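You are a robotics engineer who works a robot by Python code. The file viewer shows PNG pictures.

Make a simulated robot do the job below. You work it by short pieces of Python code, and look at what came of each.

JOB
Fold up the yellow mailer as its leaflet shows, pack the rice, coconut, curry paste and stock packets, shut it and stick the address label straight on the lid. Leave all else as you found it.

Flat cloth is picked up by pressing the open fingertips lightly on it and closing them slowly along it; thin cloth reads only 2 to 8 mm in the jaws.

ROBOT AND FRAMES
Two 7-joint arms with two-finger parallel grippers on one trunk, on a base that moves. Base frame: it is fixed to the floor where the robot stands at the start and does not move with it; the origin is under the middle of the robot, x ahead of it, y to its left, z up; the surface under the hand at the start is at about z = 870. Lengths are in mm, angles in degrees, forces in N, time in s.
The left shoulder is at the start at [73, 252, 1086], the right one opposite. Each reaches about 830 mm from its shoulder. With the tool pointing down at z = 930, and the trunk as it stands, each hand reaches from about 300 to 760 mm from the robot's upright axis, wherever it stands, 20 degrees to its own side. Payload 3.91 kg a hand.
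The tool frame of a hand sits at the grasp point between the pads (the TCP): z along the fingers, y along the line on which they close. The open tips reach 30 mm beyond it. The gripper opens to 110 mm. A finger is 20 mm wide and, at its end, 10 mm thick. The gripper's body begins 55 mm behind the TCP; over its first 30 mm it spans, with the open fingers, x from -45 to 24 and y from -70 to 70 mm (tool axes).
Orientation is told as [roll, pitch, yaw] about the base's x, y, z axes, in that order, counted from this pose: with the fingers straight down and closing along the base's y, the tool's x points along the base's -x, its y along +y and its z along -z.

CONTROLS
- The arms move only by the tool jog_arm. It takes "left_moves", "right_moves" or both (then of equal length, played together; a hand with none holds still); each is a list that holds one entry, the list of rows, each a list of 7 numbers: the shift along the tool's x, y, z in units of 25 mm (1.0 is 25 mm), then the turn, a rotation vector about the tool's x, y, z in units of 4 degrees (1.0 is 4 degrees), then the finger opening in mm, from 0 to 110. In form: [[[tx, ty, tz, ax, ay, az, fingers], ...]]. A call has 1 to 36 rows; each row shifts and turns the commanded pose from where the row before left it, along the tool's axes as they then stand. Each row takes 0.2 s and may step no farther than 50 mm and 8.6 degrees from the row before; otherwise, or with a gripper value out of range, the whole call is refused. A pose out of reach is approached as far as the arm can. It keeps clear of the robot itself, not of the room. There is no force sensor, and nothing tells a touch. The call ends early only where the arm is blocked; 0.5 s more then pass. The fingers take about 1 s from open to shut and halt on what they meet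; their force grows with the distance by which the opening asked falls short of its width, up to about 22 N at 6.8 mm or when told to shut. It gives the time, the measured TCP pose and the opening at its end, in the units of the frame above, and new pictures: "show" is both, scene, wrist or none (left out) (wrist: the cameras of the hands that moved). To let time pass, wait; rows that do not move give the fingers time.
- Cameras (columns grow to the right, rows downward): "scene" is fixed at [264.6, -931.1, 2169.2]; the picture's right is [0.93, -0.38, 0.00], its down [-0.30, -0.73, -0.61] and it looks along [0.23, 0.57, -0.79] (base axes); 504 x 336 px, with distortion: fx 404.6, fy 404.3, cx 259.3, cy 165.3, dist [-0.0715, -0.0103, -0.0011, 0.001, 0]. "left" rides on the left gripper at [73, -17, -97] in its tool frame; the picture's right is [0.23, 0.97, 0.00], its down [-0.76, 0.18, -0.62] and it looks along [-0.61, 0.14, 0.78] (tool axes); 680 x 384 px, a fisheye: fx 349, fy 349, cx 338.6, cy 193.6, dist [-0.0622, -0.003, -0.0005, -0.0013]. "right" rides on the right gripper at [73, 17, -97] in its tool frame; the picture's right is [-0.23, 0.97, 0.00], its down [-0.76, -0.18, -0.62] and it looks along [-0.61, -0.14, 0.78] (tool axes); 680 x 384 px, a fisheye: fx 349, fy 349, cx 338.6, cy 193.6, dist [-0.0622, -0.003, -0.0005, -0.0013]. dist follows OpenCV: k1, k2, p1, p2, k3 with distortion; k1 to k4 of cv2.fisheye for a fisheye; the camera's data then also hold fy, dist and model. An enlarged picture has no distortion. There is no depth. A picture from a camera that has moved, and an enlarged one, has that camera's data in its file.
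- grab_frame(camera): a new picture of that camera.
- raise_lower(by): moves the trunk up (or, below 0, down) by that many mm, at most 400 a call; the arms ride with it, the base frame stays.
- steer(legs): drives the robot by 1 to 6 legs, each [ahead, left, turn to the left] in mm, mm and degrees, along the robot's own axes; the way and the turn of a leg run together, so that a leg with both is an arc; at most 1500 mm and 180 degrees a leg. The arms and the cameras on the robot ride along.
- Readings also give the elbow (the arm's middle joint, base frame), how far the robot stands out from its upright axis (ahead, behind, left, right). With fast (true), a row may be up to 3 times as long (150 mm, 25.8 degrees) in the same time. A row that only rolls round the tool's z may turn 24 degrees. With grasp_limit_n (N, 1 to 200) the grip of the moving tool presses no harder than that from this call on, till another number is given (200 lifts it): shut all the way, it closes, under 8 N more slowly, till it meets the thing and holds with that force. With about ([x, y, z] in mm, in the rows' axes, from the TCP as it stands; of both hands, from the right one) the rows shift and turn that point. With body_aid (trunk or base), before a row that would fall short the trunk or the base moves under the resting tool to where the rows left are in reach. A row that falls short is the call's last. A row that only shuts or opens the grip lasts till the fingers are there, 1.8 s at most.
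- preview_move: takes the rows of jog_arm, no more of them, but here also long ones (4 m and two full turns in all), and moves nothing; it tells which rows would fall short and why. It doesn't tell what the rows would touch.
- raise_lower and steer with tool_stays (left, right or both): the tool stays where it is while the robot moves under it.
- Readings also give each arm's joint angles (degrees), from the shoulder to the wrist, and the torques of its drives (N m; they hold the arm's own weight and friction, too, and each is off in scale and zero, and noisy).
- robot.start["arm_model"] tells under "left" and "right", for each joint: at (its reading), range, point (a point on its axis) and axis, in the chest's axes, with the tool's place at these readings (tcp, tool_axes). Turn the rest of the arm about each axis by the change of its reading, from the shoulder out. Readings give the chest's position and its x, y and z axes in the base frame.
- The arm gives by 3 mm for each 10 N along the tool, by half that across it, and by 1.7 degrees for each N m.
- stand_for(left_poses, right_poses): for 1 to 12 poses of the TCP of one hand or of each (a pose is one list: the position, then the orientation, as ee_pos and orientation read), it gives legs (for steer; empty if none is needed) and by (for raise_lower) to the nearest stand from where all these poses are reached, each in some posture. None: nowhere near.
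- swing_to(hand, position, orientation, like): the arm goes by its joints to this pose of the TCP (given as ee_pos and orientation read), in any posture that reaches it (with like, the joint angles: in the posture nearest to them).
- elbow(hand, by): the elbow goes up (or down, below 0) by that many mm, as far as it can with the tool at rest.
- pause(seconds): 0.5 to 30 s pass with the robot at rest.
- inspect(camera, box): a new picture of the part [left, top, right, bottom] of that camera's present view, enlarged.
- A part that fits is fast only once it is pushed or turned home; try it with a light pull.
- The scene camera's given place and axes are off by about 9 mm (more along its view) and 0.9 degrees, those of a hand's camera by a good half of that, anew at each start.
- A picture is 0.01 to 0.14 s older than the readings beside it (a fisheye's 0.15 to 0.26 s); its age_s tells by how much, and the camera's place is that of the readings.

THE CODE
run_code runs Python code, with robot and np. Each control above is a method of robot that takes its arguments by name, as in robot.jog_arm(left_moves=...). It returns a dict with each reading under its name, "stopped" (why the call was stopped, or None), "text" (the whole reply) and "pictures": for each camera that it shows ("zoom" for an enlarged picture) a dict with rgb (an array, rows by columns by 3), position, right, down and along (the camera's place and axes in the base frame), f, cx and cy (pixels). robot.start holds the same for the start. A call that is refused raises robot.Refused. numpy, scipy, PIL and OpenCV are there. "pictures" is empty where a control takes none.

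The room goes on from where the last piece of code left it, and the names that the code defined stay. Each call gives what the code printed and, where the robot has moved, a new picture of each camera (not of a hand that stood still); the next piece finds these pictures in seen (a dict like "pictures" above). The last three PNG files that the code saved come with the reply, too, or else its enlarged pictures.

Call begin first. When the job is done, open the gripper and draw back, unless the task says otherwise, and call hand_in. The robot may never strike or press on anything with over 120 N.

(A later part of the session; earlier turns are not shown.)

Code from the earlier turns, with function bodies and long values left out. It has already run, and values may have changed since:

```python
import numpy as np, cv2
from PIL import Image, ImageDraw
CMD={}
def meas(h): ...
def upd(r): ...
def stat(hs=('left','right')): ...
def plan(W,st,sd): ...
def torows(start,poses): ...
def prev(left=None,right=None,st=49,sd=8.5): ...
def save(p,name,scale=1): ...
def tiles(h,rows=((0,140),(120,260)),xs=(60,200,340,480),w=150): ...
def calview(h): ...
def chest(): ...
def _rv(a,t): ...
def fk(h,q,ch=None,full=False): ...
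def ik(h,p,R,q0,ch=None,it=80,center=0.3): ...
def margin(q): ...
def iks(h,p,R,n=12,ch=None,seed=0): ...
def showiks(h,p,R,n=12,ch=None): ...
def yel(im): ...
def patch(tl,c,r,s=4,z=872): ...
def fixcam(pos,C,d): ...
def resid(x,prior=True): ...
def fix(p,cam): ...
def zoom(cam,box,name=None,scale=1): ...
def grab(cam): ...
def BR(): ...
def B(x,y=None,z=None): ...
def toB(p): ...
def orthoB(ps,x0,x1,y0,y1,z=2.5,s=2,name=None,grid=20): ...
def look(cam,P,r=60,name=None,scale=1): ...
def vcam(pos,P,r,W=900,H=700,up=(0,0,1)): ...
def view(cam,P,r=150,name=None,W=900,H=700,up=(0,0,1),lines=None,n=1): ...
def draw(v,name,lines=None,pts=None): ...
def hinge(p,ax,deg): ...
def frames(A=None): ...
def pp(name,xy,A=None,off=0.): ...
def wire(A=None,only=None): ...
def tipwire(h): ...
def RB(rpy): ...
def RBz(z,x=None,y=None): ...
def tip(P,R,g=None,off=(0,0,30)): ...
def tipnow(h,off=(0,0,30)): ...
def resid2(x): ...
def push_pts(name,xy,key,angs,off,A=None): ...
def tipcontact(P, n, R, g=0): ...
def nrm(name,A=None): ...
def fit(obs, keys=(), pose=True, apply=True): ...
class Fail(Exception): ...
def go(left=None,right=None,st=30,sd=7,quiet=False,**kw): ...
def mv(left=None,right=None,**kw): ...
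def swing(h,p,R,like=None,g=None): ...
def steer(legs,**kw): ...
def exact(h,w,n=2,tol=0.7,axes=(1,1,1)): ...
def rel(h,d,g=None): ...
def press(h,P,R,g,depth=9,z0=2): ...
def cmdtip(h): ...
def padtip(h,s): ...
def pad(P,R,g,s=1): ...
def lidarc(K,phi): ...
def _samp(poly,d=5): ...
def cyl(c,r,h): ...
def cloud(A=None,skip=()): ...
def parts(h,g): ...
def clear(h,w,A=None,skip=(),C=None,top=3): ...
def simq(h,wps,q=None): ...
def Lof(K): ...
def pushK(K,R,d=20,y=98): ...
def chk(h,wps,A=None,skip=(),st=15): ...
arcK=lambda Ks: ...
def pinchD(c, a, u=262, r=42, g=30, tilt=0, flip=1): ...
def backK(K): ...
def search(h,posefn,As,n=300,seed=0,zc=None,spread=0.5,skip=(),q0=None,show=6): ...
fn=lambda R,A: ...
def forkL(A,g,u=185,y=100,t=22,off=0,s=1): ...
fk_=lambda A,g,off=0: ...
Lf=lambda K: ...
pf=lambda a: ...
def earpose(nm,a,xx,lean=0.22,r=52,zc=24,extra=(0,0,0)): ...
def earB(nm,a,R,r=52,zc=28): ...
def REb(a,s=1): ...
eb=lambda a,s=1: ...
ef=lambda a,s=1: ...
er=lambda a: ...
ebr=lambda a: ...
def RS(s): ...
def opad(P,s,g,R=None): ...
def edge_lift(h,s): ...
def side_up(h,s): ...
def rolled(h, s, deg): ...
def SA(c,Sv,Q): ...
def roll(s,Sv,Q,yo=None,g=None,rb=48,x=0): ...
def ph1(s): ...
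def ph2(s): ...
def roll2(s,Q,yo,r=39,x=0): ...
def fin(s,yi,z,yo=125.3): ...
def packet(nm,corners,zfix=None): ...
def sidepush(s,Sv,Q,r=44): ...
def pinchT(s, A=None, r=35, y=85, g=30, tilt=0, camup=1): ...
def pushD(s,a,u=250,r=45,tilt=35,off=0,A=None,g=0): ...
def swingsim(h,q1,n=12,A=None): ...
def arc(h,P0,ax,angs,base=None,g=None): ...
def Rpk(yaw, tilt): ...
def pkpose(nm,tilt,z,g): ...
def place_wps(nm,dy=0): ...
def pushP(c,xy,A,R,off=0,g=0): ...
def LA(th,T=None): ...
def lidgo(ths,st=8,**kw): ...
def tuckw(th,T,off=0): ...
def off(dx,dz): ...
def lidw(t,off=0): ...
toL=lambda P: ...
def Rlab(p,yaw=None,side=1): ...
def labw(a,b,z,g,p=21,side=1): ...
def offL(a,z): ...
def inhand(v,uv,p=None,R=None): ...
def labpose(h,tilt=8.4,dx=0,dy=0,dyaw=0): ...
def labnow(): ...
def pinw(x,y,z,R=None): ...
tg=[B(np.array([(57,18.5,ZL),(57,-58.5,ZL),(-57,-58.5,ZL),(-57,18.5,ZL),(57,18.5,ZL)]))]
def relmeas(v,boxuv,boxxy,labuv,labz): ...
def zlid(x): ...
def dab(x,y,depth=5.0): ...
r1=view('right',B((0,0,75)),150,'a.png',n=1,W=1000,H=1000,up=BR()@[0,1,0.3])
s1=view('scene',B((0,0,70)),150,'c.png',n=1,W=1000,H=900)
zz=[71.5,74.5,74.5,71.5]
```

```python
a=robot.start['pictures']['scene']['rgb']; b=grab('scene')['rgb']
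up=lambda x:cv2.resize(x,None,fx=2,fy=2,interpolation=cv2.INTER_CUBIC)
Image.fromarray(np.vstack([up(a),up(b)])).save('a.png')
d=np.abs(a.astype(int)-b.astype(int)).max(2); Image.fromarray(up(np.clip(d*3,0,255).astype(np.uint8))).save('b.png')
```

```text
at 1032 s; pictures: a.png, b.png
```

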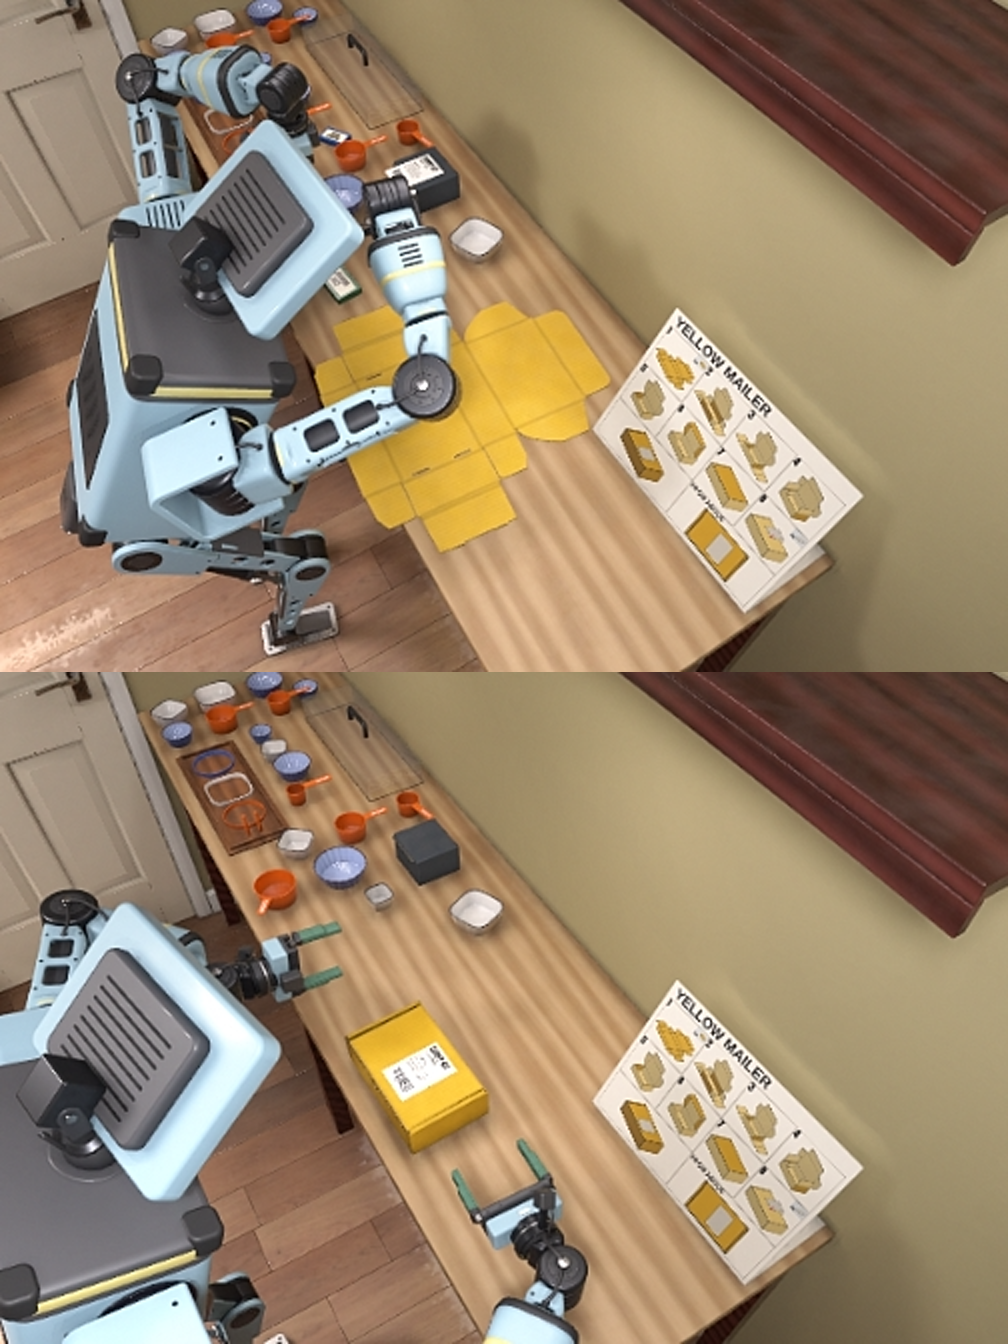

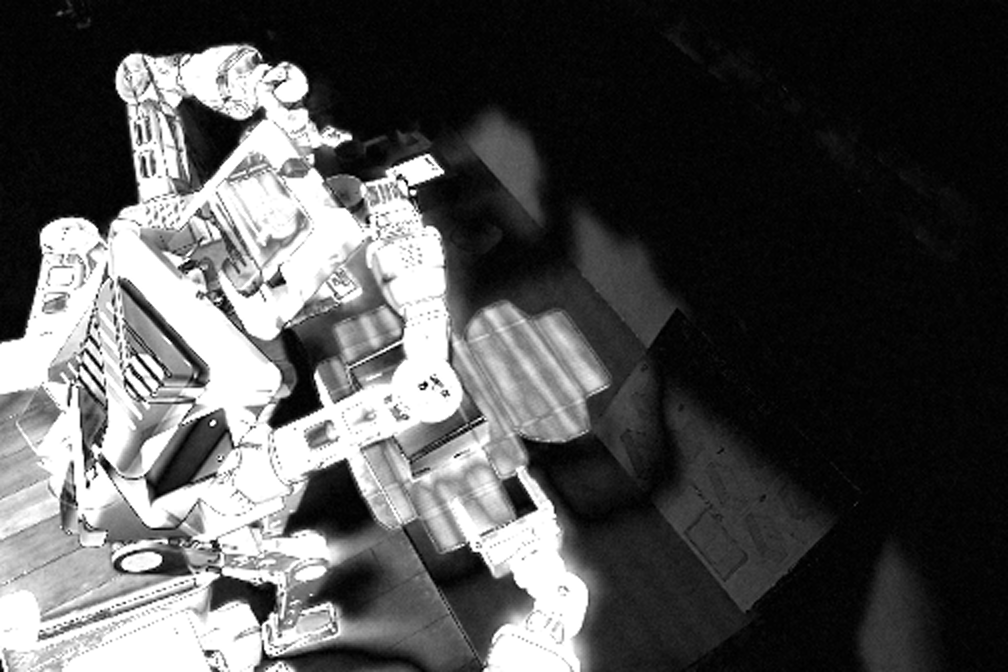

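Request:
hand_in()

```text
Handed in.
```

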